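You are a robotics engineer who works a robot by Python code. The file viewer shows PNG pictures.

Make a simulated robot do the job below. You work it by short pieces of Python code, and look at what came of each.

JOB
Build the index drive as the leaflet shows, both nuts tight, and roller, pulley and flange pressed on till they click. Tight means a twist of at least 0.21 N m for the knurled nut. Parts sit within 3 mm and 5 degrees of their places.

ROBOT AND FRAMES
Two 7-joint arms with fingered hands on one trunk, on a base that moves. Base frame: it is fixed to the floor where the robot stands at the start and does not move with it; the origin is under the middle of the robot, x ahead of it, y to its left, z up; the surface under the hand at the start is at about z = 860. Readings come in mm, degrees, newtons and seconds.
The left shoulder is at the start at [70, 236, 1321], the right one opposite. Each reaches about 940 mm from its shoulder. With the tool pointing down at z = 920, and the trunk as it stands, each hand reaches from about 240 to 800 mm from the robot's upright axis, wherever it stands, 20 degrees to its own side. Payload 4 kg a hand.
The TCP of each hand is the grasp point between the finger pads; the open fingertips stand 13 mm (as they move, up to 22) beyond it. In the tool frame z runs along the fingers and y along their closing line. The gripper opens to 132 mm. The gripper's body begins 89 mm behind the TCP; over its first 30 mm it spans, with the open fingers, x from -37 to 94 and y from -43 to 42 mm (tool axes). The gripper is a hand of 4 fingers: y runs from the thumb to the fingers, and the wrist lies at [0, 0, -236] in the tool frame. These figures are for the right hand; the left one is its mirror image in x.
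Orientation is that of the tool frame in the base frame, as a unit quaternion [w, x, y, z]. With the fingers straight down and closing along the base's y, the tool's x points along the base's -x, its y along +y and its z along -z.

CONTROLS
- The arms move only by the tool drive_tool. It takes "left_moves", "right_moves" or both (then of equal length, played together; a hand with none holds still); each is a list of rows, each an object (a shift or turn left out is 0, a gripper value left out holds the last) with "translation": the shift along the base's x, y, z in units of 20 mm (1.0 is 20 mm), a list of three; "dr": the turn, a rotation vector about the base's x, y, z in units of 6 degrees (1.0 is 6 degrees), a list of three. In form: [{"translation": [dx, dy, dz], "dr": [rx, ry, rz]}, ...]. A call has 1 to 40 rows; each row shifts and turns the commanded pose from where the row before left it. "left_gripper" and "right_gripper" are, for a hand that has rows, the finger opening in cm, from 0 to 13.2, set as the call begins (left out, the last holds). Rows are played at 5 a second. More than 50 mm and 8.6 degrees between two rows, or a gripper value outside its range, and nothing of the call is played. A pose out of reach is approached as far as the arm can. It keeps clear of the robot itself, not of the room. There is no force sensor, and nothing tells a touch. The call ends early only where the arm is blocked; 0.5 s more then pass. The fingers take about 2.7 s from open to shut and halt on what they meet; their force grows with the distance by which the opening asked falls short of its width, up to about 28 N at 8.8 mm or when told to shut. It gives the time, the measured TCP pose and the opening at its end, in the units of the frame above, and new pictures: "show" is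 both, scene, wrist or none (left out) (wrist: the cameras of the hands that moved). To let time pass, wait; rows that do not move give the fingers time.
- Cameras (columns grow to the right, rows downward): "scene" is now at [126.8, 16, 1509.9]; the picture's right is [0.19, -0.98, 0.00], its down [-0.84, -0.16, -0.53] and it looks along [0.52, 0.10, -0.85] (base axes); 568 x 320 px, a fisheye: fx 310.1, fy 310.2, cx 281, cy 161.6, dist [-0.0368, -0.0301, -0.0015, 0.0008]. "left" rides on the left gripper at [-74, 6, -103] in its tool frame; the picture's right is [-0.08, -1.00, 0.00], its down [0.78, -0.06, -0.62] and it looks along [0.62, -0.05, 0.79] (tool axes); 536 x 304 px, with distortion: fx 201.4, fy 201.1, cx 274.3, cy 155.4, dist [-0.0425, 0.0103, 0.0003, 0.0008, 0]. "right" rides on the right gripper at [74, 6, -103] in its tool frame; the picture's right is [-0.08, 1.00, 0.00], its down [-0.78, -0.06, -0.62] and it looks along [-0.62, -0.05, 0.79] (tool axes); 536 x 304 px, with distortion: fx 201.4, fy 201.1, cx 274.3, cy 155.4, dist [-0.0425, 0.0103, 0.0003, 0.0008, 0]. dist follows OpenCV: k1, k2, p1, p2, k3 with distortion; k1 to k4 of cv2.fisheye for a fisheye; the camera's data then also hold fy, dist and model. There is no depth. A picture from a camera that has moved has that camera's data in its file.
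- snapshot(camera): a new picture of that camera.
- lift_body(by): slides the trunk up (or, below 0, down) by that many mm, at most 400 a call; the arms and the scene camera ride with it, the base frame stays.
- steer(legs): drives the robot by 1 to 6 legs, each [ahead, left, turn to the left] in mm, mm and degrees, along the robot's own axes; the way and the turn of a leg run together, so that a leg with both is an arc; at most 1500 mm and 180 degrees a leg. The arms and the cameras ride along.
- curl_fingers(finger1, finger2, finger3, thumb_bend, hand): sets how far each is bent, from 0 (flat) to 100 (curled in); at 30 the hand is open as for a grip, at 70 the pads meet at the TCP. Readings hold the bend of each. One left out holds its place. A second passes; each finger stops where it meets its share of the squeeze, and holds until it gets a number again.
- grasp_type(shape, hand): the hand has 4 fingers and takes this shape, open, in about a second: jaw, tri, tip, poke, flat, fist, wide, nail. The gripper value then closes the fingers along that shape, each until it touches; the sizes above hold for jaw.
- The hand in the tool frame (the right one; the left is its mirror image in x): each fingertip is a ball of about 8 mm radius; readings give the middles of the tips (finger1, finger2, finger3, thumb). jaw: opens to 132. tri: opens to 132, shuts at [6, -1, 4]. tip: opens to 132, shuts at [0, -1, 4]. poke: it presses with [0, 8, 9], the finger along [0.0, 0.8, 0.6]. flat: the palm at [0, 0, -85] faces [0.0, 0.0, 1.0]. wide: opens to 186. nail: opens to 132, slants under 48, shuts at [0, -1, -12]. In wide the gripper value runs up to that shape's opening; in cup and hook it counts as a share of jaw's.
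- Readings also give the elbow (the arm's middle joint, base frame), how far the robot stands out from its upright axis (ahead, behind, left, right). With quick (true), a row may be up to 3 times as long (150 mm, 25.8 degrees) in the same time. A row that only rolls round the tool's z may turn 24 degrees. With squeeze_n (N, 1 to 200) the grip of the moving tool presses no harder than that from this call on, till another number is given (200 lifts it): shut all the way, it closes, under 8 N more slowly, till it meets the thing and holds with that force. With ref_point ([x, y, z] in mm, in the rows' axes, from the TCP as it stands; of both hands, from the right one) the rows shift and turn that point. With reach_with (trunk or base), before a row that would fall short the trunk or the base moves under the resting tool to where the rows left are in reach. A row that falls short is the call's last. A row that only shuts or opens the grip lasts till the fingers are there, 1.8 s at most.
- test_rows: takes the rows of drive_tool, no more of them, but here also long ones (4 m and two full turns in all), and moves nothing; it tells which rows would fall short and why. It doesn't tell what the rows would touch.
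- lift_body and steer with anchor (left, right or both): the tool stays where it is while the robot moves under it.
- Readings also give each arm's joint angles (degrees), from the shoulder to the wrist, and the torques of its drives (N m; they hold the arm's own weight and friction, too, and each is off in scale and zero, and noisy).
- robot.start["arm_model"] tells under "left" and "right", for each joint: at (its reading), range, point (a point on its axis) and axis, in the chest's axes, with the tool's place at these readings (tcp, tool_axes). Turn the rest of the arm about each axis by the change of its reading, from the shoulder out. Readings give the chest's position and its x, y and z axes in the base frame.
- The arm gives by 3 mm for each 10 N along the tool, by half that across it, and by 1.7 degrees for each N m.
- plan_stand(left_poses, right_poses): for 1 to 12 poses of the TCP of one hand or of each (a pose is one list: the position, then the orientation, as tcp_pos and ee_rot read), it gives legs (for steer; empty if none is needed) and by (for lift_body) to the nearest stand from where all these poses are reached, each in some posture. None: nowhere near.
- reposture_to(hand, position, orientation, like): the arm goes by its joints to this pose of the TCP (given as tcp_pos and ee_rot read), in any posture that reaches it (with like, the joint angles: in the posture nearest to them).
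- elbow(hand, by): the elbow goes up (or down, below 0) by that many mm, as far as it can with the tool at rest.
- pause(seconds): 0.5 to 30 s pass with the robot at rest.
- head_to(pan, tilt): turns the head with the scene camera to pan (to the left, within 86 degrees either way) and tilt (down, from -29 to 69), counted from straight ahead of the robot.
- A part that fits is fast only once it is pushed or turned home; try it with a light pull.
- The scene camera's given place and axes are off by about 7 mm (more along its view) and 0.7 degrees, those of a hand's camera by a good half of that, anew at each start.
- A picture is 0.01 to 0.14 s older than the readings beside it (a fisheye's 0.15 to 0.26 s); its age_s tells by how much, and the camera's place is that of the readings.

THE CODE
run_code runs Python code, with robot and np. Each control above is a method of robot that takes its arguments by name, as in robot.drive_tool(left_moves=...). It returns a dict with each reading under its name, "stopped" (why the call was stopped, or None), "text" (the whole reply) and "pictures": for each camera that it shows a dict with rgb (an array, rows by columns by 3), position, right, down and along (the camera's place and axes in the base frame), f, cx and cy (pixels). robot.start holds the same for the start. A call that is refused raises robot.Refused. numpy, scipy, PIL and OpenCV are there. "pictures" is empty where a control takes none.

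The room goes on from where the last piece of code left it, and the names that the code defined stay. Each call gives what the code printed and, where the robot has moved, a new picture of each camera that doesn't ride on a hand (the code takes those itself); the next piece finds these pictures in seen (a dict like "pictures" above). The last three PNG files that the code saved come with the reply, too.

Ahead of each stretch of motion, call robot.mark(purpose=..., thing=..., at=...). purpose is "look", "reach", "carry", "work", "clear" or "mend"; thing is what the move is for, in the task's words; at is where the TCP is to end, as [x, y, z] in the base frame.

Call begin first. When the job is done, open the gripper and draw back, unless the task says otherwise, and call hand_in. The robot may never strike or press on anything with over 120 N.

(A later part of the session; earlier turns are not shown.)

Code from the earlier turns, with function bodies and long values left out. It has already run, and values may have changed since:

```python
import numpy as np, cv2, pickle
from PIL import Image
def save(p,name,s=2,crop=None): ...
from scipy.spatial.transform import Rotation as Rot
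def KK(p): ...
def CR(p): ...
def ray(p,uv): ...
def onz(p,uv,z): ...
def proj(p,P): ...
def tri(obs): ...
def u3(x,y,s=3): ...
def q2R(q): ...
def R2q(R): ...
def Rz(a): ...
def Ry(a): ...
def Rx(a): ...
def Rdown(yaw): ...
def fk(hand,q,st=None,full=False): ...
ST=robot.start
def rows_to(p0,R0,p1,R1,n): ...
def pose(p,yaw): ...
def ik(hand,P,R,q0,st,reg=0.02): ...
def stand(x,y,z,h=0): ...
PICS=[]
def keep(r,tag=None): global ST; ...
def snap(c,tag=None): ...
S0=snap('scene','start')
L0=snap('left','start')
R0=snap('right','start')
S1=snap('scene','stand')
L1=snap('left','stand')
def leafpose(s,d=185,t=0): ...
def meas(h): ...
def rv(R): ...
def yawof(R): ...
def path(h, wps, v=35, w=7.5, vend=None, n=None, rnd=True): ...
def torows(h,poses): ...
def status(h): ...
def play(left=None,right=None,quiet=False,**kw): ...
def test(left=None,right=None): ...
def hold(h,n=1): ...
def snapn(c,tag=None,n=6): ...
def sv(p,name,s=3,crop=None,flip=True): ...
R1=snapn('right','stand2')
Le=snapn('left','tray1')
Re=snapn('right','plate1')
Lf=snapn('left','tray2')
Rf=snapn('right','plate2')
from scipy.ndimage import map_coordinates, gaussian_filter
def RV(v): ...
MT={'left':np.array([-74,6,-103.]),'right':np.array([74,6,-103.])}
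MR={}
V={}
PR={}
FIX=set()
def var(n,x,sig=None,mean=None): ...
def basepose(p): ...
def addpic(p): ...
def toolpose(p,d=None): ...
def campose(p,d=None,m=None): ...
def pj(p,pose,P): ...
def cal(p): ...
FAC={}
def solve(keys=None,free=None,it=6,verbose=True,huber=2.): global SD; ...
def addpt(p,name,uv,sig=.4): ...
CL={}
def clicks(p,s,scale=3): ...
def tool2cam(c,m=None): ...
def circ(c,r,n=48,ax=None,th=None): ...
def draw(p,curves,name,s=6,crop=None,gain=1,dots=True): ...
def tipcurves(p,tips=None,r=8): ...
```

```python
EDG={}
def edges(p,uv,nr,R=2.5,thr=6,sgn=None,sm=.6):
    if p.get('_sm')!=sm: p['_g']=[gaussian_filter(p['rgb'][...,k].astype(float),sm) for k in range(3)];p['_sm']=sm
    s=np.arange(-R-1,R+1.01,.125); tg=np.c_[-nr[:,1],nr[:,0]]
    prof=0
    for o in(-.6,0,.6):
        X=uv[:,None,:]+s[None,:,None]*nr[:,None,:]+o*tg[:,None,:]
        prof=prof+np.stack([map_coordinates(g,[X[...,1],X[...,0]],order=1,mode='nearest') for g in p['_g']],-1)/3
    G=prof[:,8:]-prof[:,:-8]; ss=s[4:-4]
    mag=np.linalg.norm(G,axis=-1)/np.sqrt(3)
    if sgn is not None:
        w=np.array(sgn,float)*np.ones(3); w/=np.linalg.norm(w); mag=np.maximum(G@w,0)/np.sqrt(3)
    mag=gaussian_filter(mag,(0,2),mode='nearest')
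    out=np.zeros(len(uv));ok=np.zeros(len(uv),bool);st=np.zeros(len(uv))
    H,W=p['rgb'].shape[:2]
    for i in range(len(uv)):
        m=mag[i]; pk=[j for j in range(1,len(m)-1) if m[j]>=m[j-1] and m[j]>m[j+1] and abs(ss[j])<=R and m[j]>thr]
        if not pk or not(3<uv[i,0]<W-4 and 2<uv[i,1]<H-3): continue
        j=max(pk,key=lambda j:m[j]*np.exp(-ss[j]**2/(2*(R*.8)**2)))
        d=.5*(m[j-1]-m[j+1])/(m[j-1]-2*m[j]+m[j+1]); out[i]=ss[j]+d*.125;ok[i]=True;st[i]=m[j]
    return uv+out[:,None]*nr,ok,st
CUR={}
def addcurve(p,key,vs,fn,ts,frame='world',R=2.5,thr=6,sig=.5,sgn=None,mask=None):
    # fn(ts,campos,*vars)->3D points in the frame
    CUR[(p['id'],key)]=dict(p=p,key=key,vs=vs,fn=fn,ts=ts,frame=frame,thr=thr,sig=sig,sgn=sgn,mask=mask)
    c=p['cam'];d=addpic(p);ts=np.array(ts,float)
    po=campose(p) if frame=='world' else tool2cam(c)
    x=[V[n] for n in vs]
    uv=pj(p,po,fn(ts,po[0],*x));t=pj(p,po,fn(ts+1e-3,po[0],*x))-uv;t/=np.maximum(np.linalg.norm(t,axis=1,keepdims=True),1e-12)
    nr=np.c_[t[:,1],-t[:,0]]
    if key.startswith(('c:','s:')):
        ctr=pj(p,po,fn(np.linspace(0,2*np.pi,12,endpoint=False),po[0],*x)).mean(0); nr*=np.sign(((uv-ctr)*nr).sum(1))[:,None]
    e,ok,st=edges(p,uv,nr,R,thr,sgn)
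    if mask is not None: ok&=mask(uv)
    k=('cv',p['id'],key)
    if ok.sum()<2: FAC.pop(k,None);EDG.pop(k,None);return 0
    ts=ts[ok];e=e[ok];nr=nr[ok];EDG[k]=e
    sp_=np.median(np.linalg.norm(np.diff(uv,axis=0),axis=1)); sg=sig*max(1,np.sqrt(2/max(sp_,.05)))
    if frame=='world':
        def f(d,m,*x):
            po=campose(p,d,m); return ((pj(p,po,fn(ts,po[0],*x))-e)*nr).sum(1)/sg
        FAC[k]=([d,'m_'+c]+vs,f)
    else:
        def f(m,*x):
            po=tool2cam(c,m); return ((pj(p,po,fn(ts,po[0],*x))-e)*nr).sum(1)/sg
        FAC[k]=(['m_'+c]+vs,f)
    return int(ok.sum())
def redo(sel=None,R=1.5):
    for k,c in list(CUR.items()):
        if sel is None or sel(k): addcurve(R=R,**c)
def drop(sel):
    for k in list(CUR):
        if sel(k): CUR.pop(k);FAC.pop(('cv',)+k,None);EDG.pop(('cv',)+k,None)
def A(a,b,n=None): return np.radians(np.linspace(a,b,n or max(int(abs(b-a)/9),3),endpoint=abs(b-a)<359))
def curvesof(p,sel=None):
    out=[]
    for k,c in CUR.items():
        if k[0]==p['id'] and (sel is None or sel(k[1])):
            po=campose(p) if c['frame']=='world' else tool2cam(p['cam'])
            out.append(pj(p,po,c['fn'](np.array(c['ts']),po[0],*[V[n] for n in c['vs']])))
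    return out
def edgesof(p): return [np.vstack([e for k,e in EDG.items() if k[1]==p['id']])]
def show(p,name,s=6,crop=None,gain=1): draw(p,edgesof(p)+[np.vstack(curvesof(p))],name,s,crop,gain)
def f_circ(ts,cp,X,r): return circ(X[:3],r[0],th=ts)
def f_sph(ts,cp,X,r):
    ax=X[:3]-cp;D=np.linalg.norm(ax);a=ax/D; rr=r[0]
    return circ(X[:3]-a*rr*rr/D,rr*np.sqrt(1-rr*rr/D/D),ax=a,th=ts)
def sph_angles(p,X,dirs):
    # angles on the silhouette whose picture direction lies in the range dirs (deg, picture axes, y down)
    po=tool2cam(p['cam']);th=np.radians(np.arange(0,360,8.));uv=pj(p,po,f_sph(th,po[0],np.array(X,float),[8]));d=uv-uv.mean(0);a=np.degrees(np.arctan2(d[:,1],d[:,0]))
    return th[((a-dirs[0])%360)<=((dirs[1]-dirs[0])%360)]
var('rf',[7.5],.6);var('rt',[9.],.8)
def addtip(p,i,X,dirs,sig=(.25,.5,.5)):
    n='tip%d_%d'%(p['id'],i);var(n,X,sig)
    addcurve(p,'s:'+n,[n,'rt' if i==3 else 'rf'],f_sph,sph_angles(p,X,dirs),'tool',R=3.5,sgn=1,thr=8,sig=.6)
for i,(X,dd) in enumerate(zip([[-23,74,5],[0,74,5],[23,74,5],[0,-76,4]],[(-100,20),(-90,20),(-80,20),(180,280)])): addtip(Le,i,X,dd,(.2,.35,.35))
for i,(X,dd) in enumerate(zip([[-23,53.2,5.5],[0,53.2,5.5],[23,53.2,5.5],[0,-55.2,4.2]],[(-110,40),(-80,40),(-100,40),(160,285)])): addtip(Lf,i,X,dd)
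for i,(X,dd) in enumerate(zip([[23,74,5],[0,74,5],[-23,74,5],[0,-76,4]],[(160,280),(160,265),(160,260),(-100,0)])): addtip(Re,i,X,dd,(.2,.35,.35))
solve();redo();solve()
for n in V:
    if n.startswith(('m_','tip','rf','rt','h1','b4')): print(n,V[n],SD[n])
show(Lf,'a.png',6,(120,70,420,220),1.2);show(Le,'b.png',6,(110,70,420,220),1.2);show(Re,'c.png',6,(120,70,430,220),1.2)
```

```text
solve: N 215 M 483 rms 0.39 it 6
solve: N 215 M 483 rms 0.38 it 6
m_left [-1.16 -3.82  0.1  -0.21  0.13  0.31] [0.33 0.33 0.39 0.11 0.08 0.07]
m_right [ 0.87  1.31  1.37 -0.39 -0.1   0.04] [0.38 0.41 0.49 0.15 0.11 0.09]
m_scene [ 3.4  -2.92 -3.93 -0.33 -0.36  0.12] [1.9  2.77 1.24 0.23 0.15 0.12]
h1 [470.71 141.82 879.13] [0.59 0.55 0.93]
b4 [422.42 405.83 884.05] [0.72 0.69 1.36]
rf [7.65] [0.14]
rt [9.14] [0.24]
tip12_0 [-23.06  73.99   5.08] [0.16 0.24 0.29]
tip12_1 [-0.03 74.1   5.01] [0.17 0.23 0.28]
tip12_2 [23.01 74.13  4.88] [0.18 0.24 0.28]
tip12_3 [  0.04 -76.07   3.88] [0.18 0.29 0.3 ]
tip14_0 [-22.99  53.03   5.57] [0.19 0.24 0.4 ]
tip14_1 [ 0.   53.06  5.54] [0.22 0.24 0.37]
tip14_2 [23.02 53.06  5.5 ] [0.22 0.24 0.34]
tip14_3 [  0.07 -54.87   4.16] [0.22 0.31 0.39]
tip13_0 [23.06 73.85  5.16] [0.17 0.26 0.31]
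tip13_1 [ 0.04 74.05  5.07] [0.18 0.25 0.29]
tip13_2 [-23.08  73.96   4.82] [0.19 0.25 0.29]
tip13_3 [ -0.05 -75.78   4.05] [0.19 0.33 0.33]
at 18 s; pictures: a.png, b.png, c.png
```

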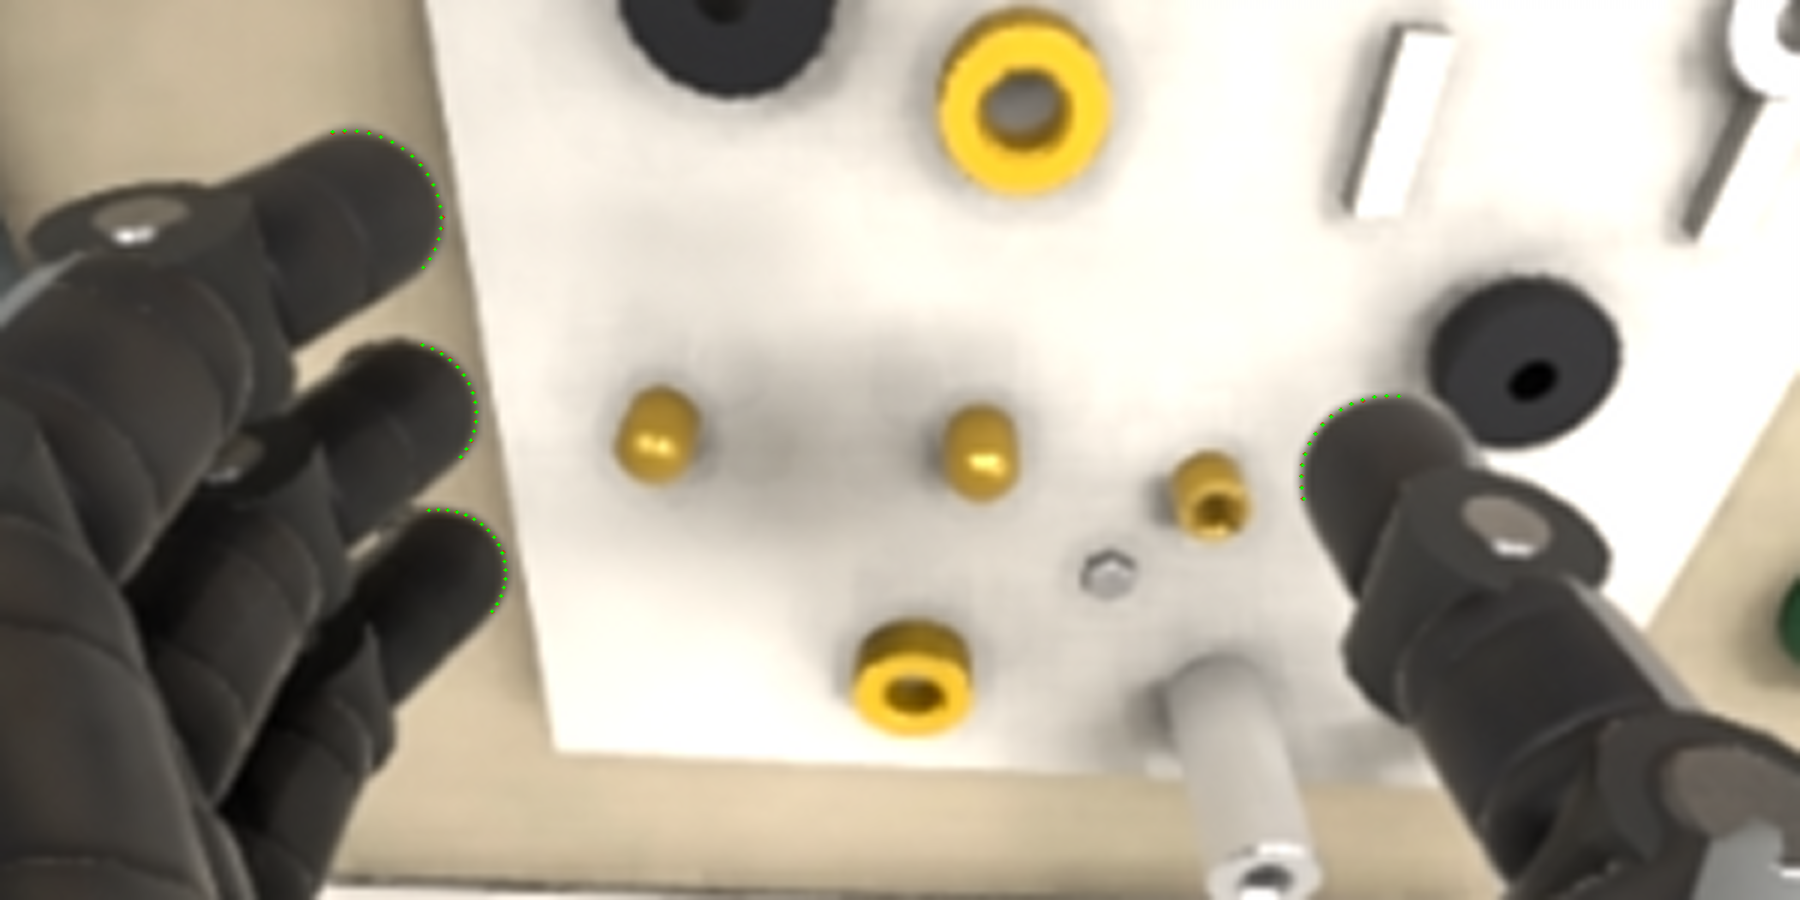

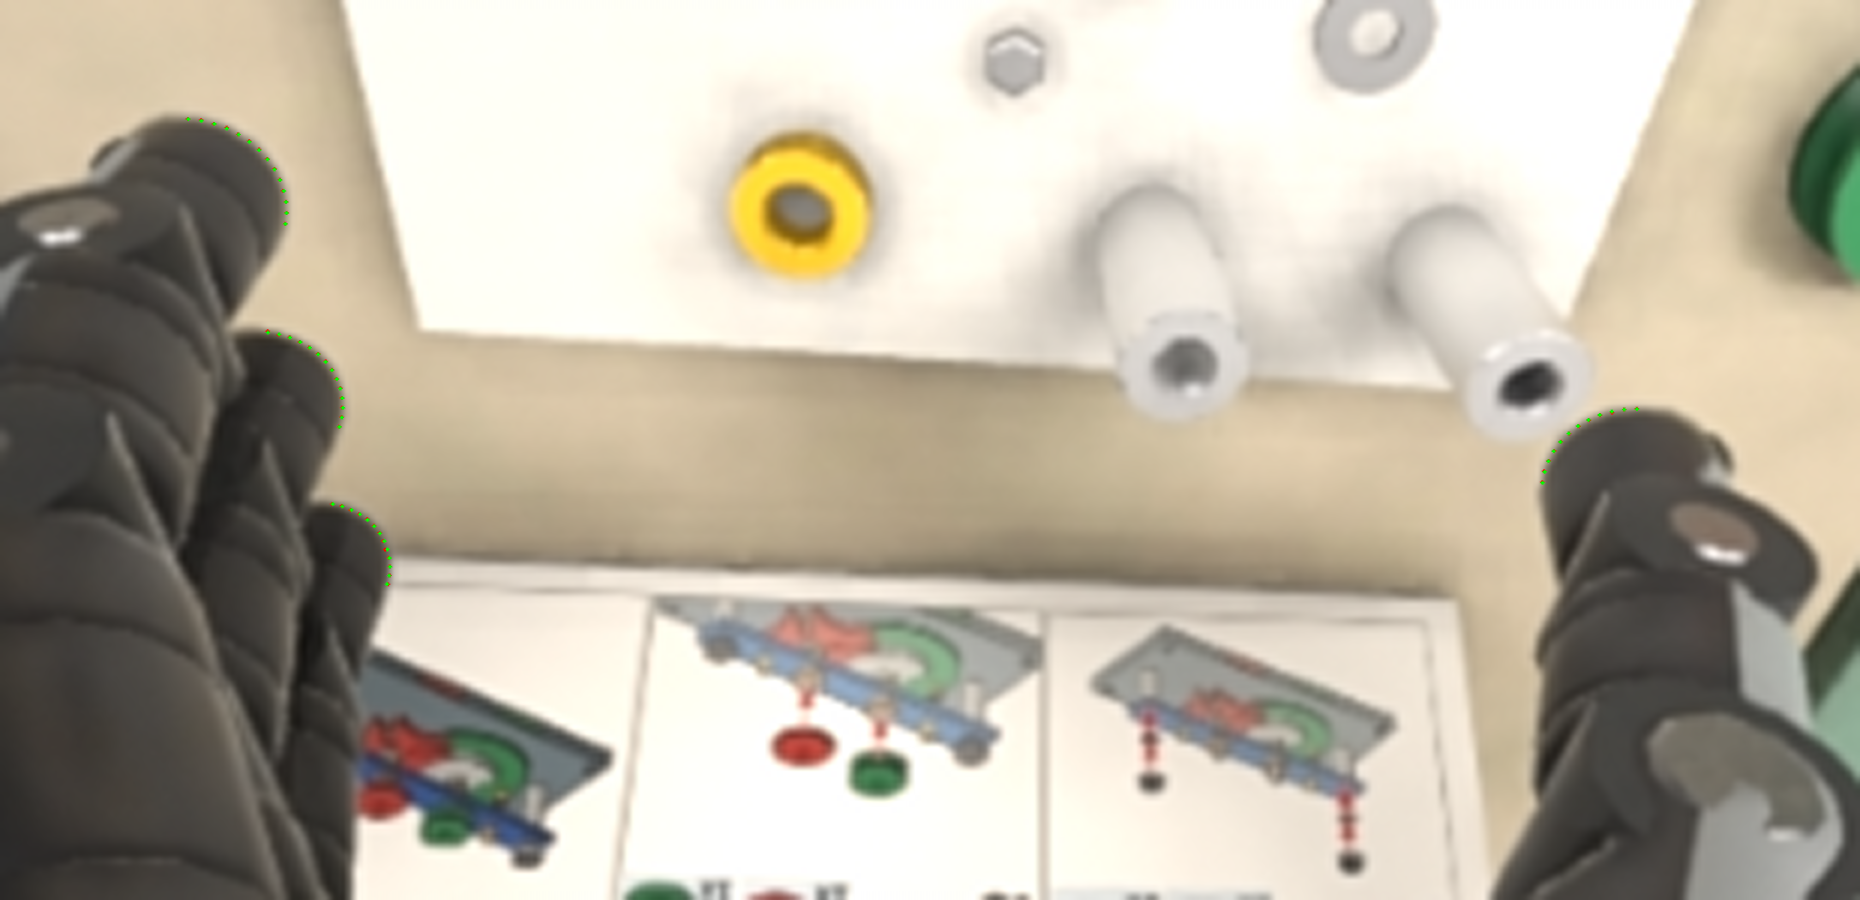

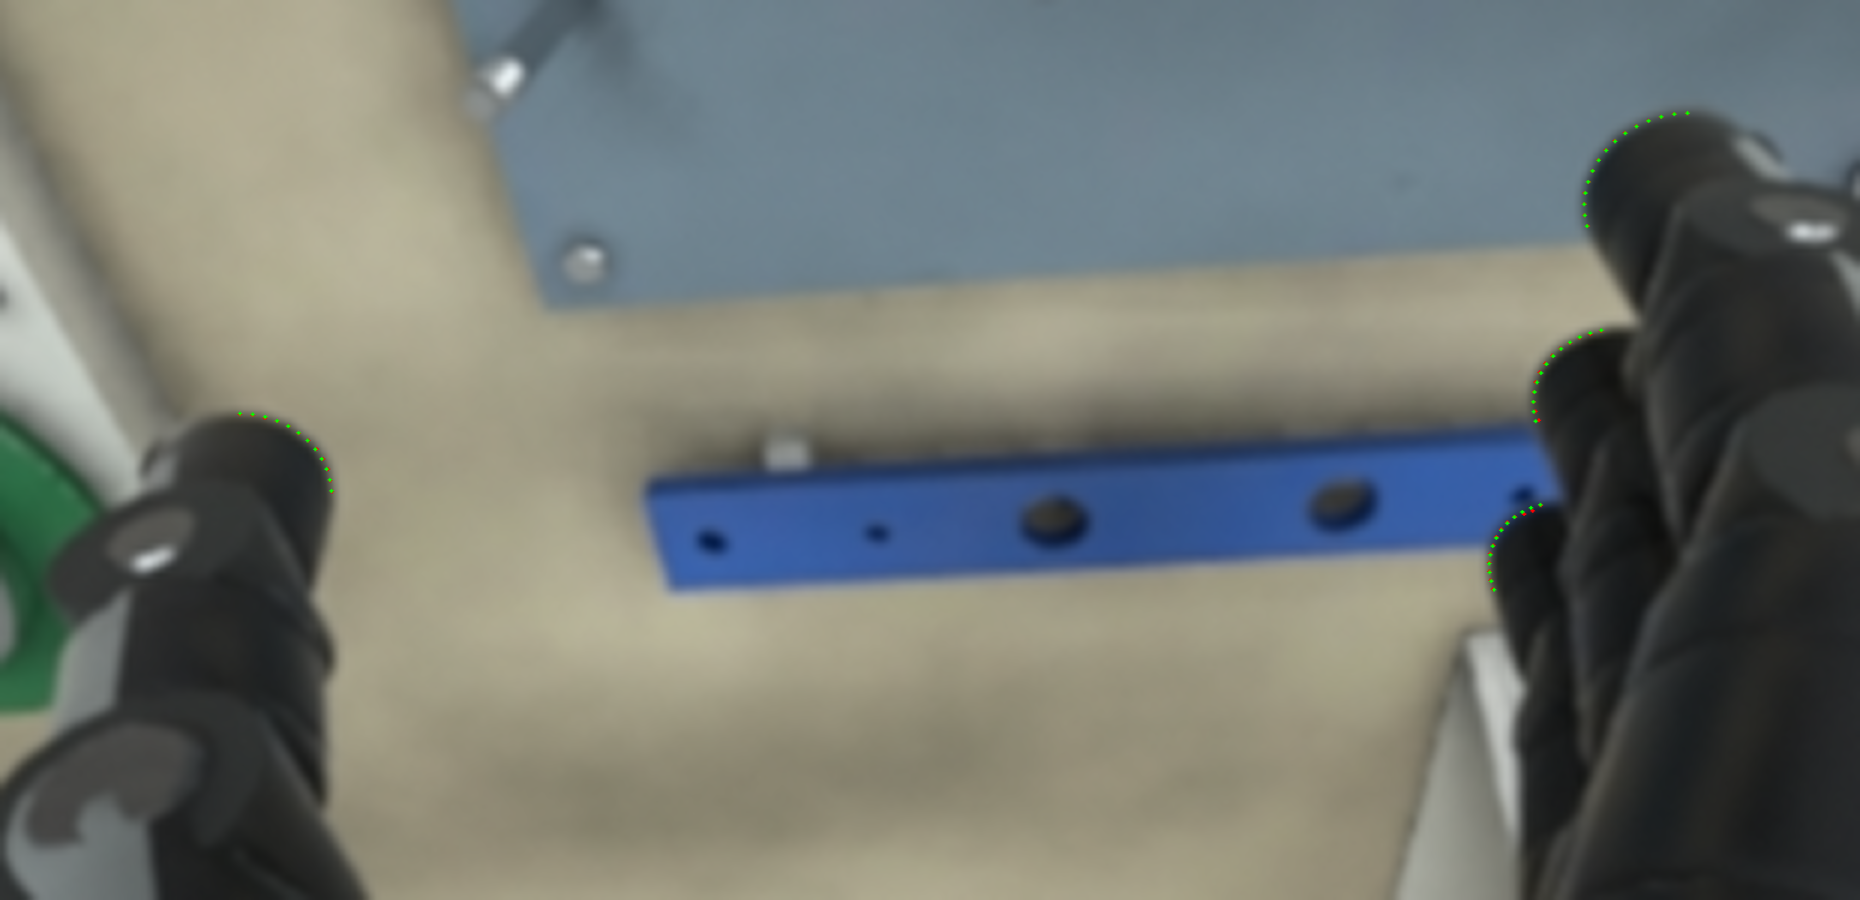

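```python
robot.mark(purpose='reach',thing='first bush',at=[422,406,889])
r=robot.grasp_type(shape='tip',hand='left');keep(r);print(ST['left_fingertips'],ST['left_bend'],ST['left_grip_width'])
pl=path('left',[([440,412,945],None),([422.4,405.8,925],Rdown(174))],v=22)
pr=path('right',[([500,-270,1030],Rdown(50))])
n=max(len(pl),len(pr));print(n)
pl=path('left',[([440,412,945],None),([422.4,405.8,925],Rdown(174))],n=n);pr=path('right',[([500,-270,1030],Rdown(50))],n=n)
if test(pl,pr): play(pl,pr,left_gripper=4.4)
Lg=snapn('left','b4hover');Rg=snapn('right','wheels1')
print(ST['left_fingertips'],ST['left_bend'])
sv(Lg,'a.png');sv(Rg,'b.png');Sg=snapn('scene');sv(Sg,'c.png',6,(40,60,260,240))
```

```text
[[-22.1, 101.0, -11.0], [-0.8, 74.0, 5.4], [23.1, 102.2, -10.5], [0.7, -72.9, 5.1]] [3.0, 30.0, 1.0, 31.0] 131.7
7
every row is in reach
left t 21.9 meas [424.2 405.4 925.4] d [ 1.8 -0.4  0.4] dR [ 0.11 -0.01 -0.19] yaw 173.8 grip 44.6 q [ 119.   77. -127.  139.  -79.   -3.   59.] tq [7.83, -8.85, 8.95, -0.26, -0.05, -0.02, 0.13]
right t 21.9 meas [ 497.5 -270.2 1030.6] d [-2.5 -0.2  0.6] dR [ 0.15 -0.06 -0.2 ] yaw 49.8 grip 132.2 q [ 134.   53. -133.  115.  -74.   20.   -0.] tq [13.19, -6.84, 7.59, -3.55, 0.29, -0.24, 0.13]
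[[-23.2, 99.3, -9.0], [-0.2, 29.4, 5.1], [22.2, 98.6, -8.8], [0.5, -31.5, 2.8]] [3.0, 57.0, 3.0, 56.0]
at 22 s; pictures: scene, a.png, b.png, c.png
```

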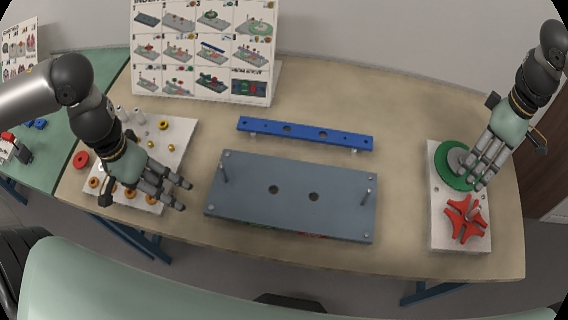

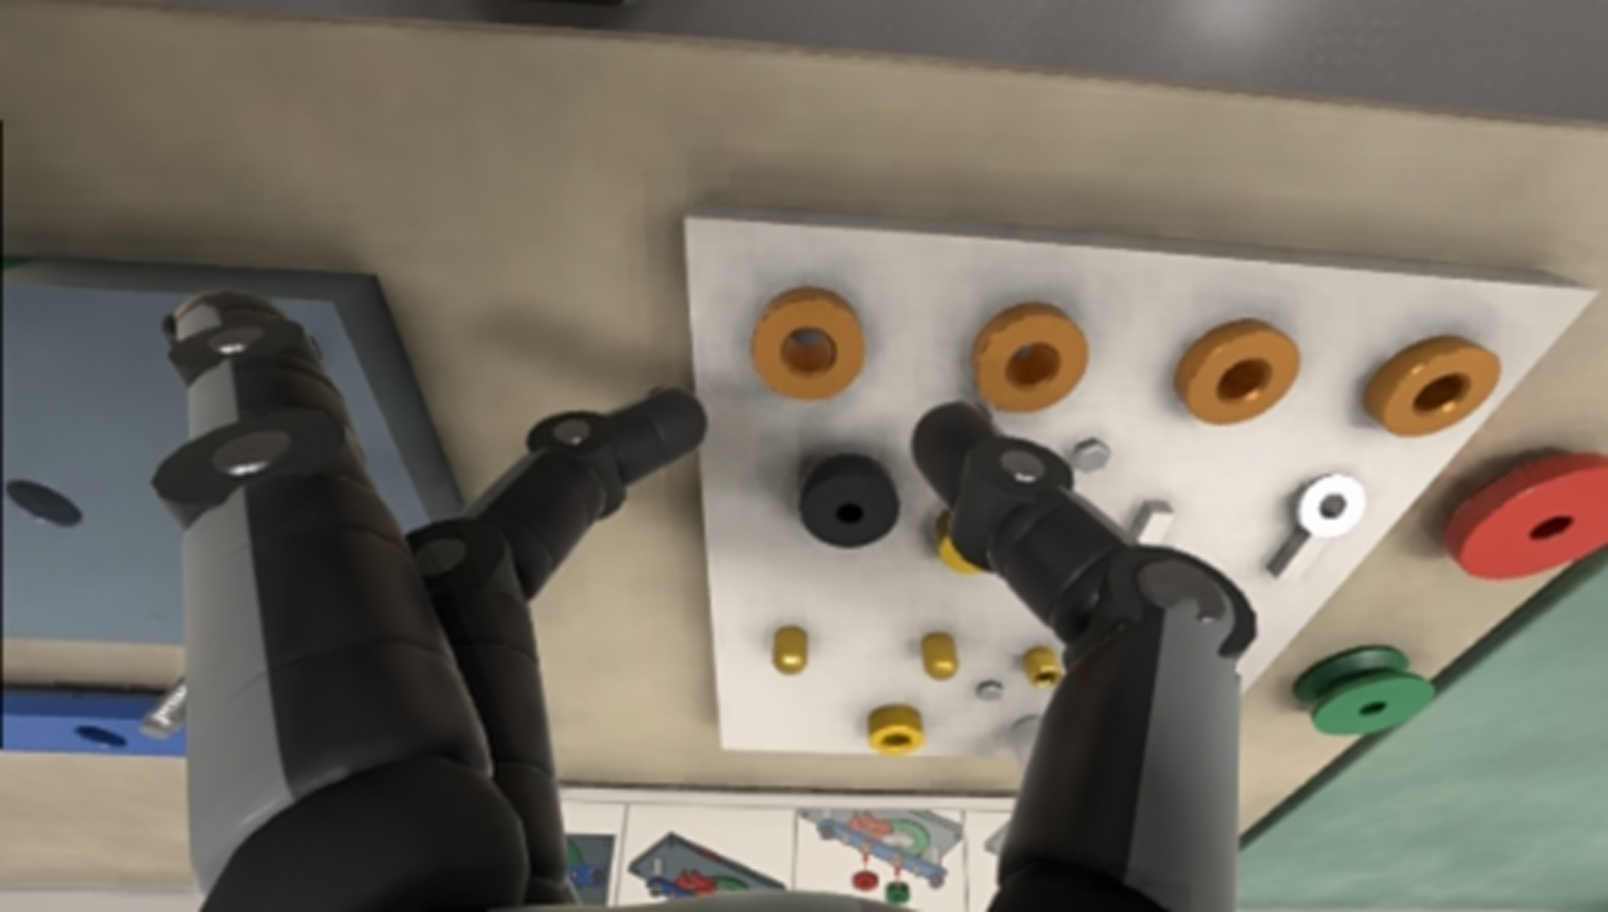

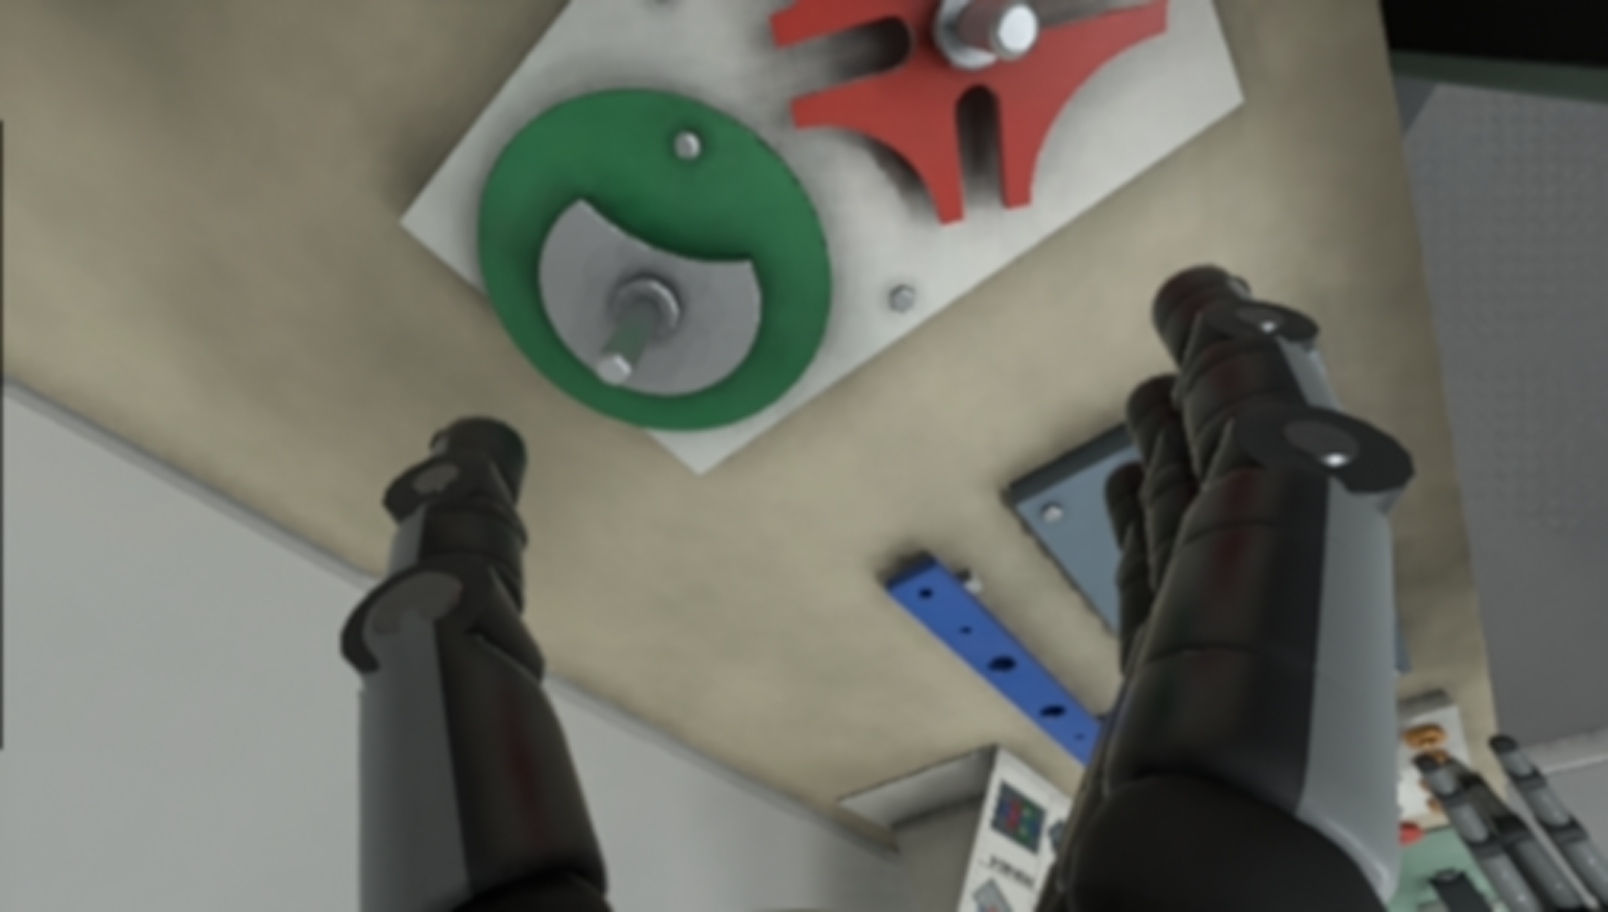

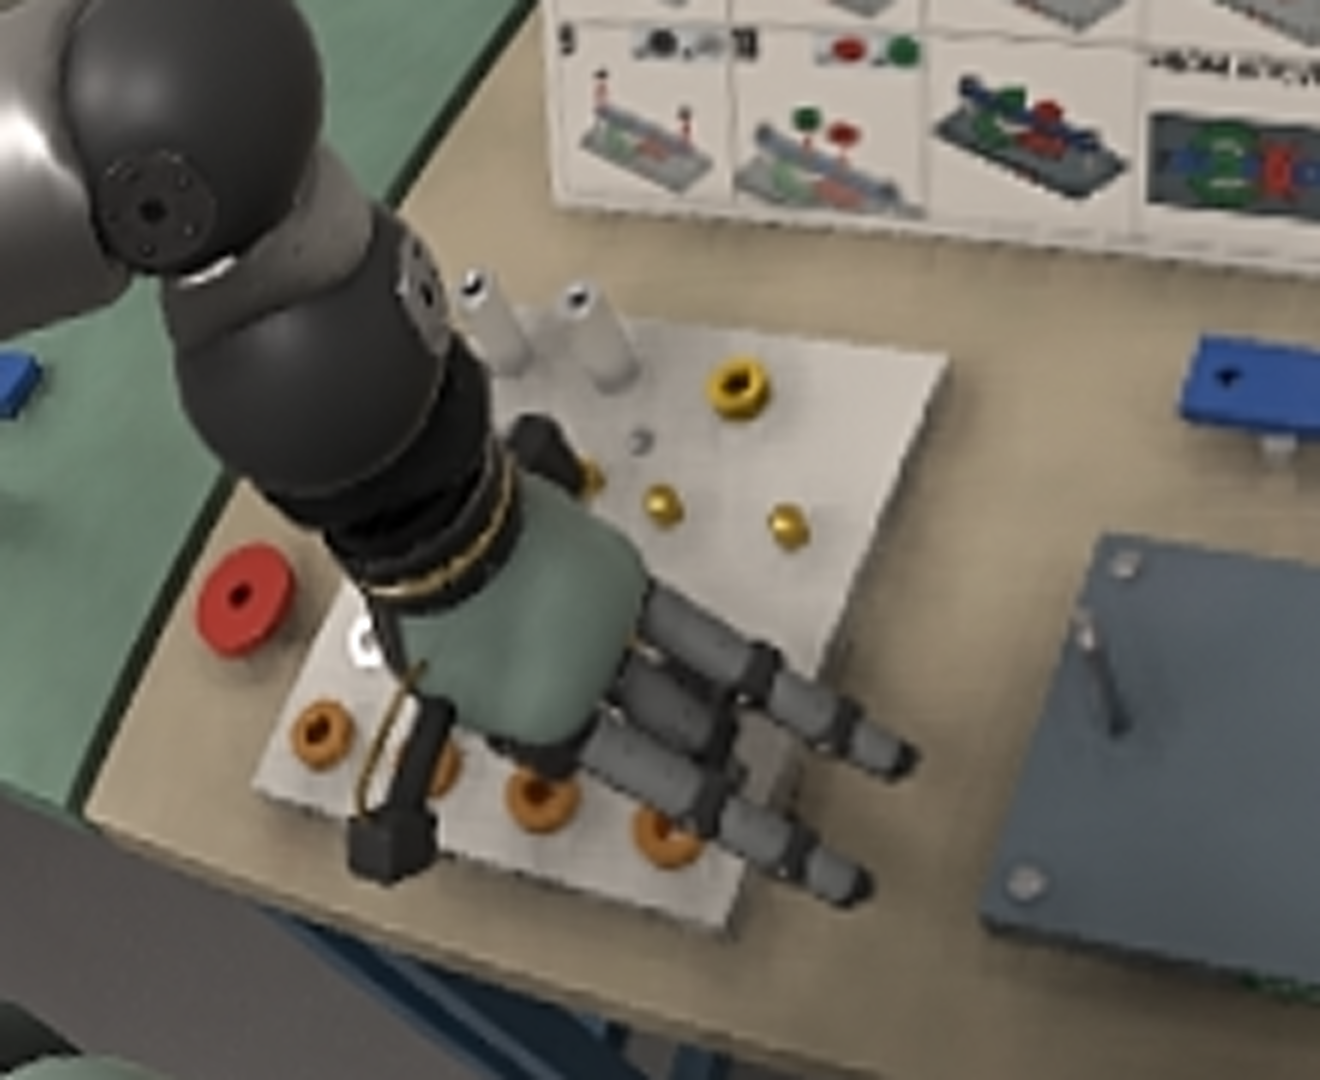

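```python
sv(Lg,'a.png',10,(220,60,400,190));sv(Lg,'b.png',10,(360,85,536,215));sv(Rg,'c.png',6,(130,0,420,165))
```

```text
at 22 s; pictures: a.png, b.png, c.png
```

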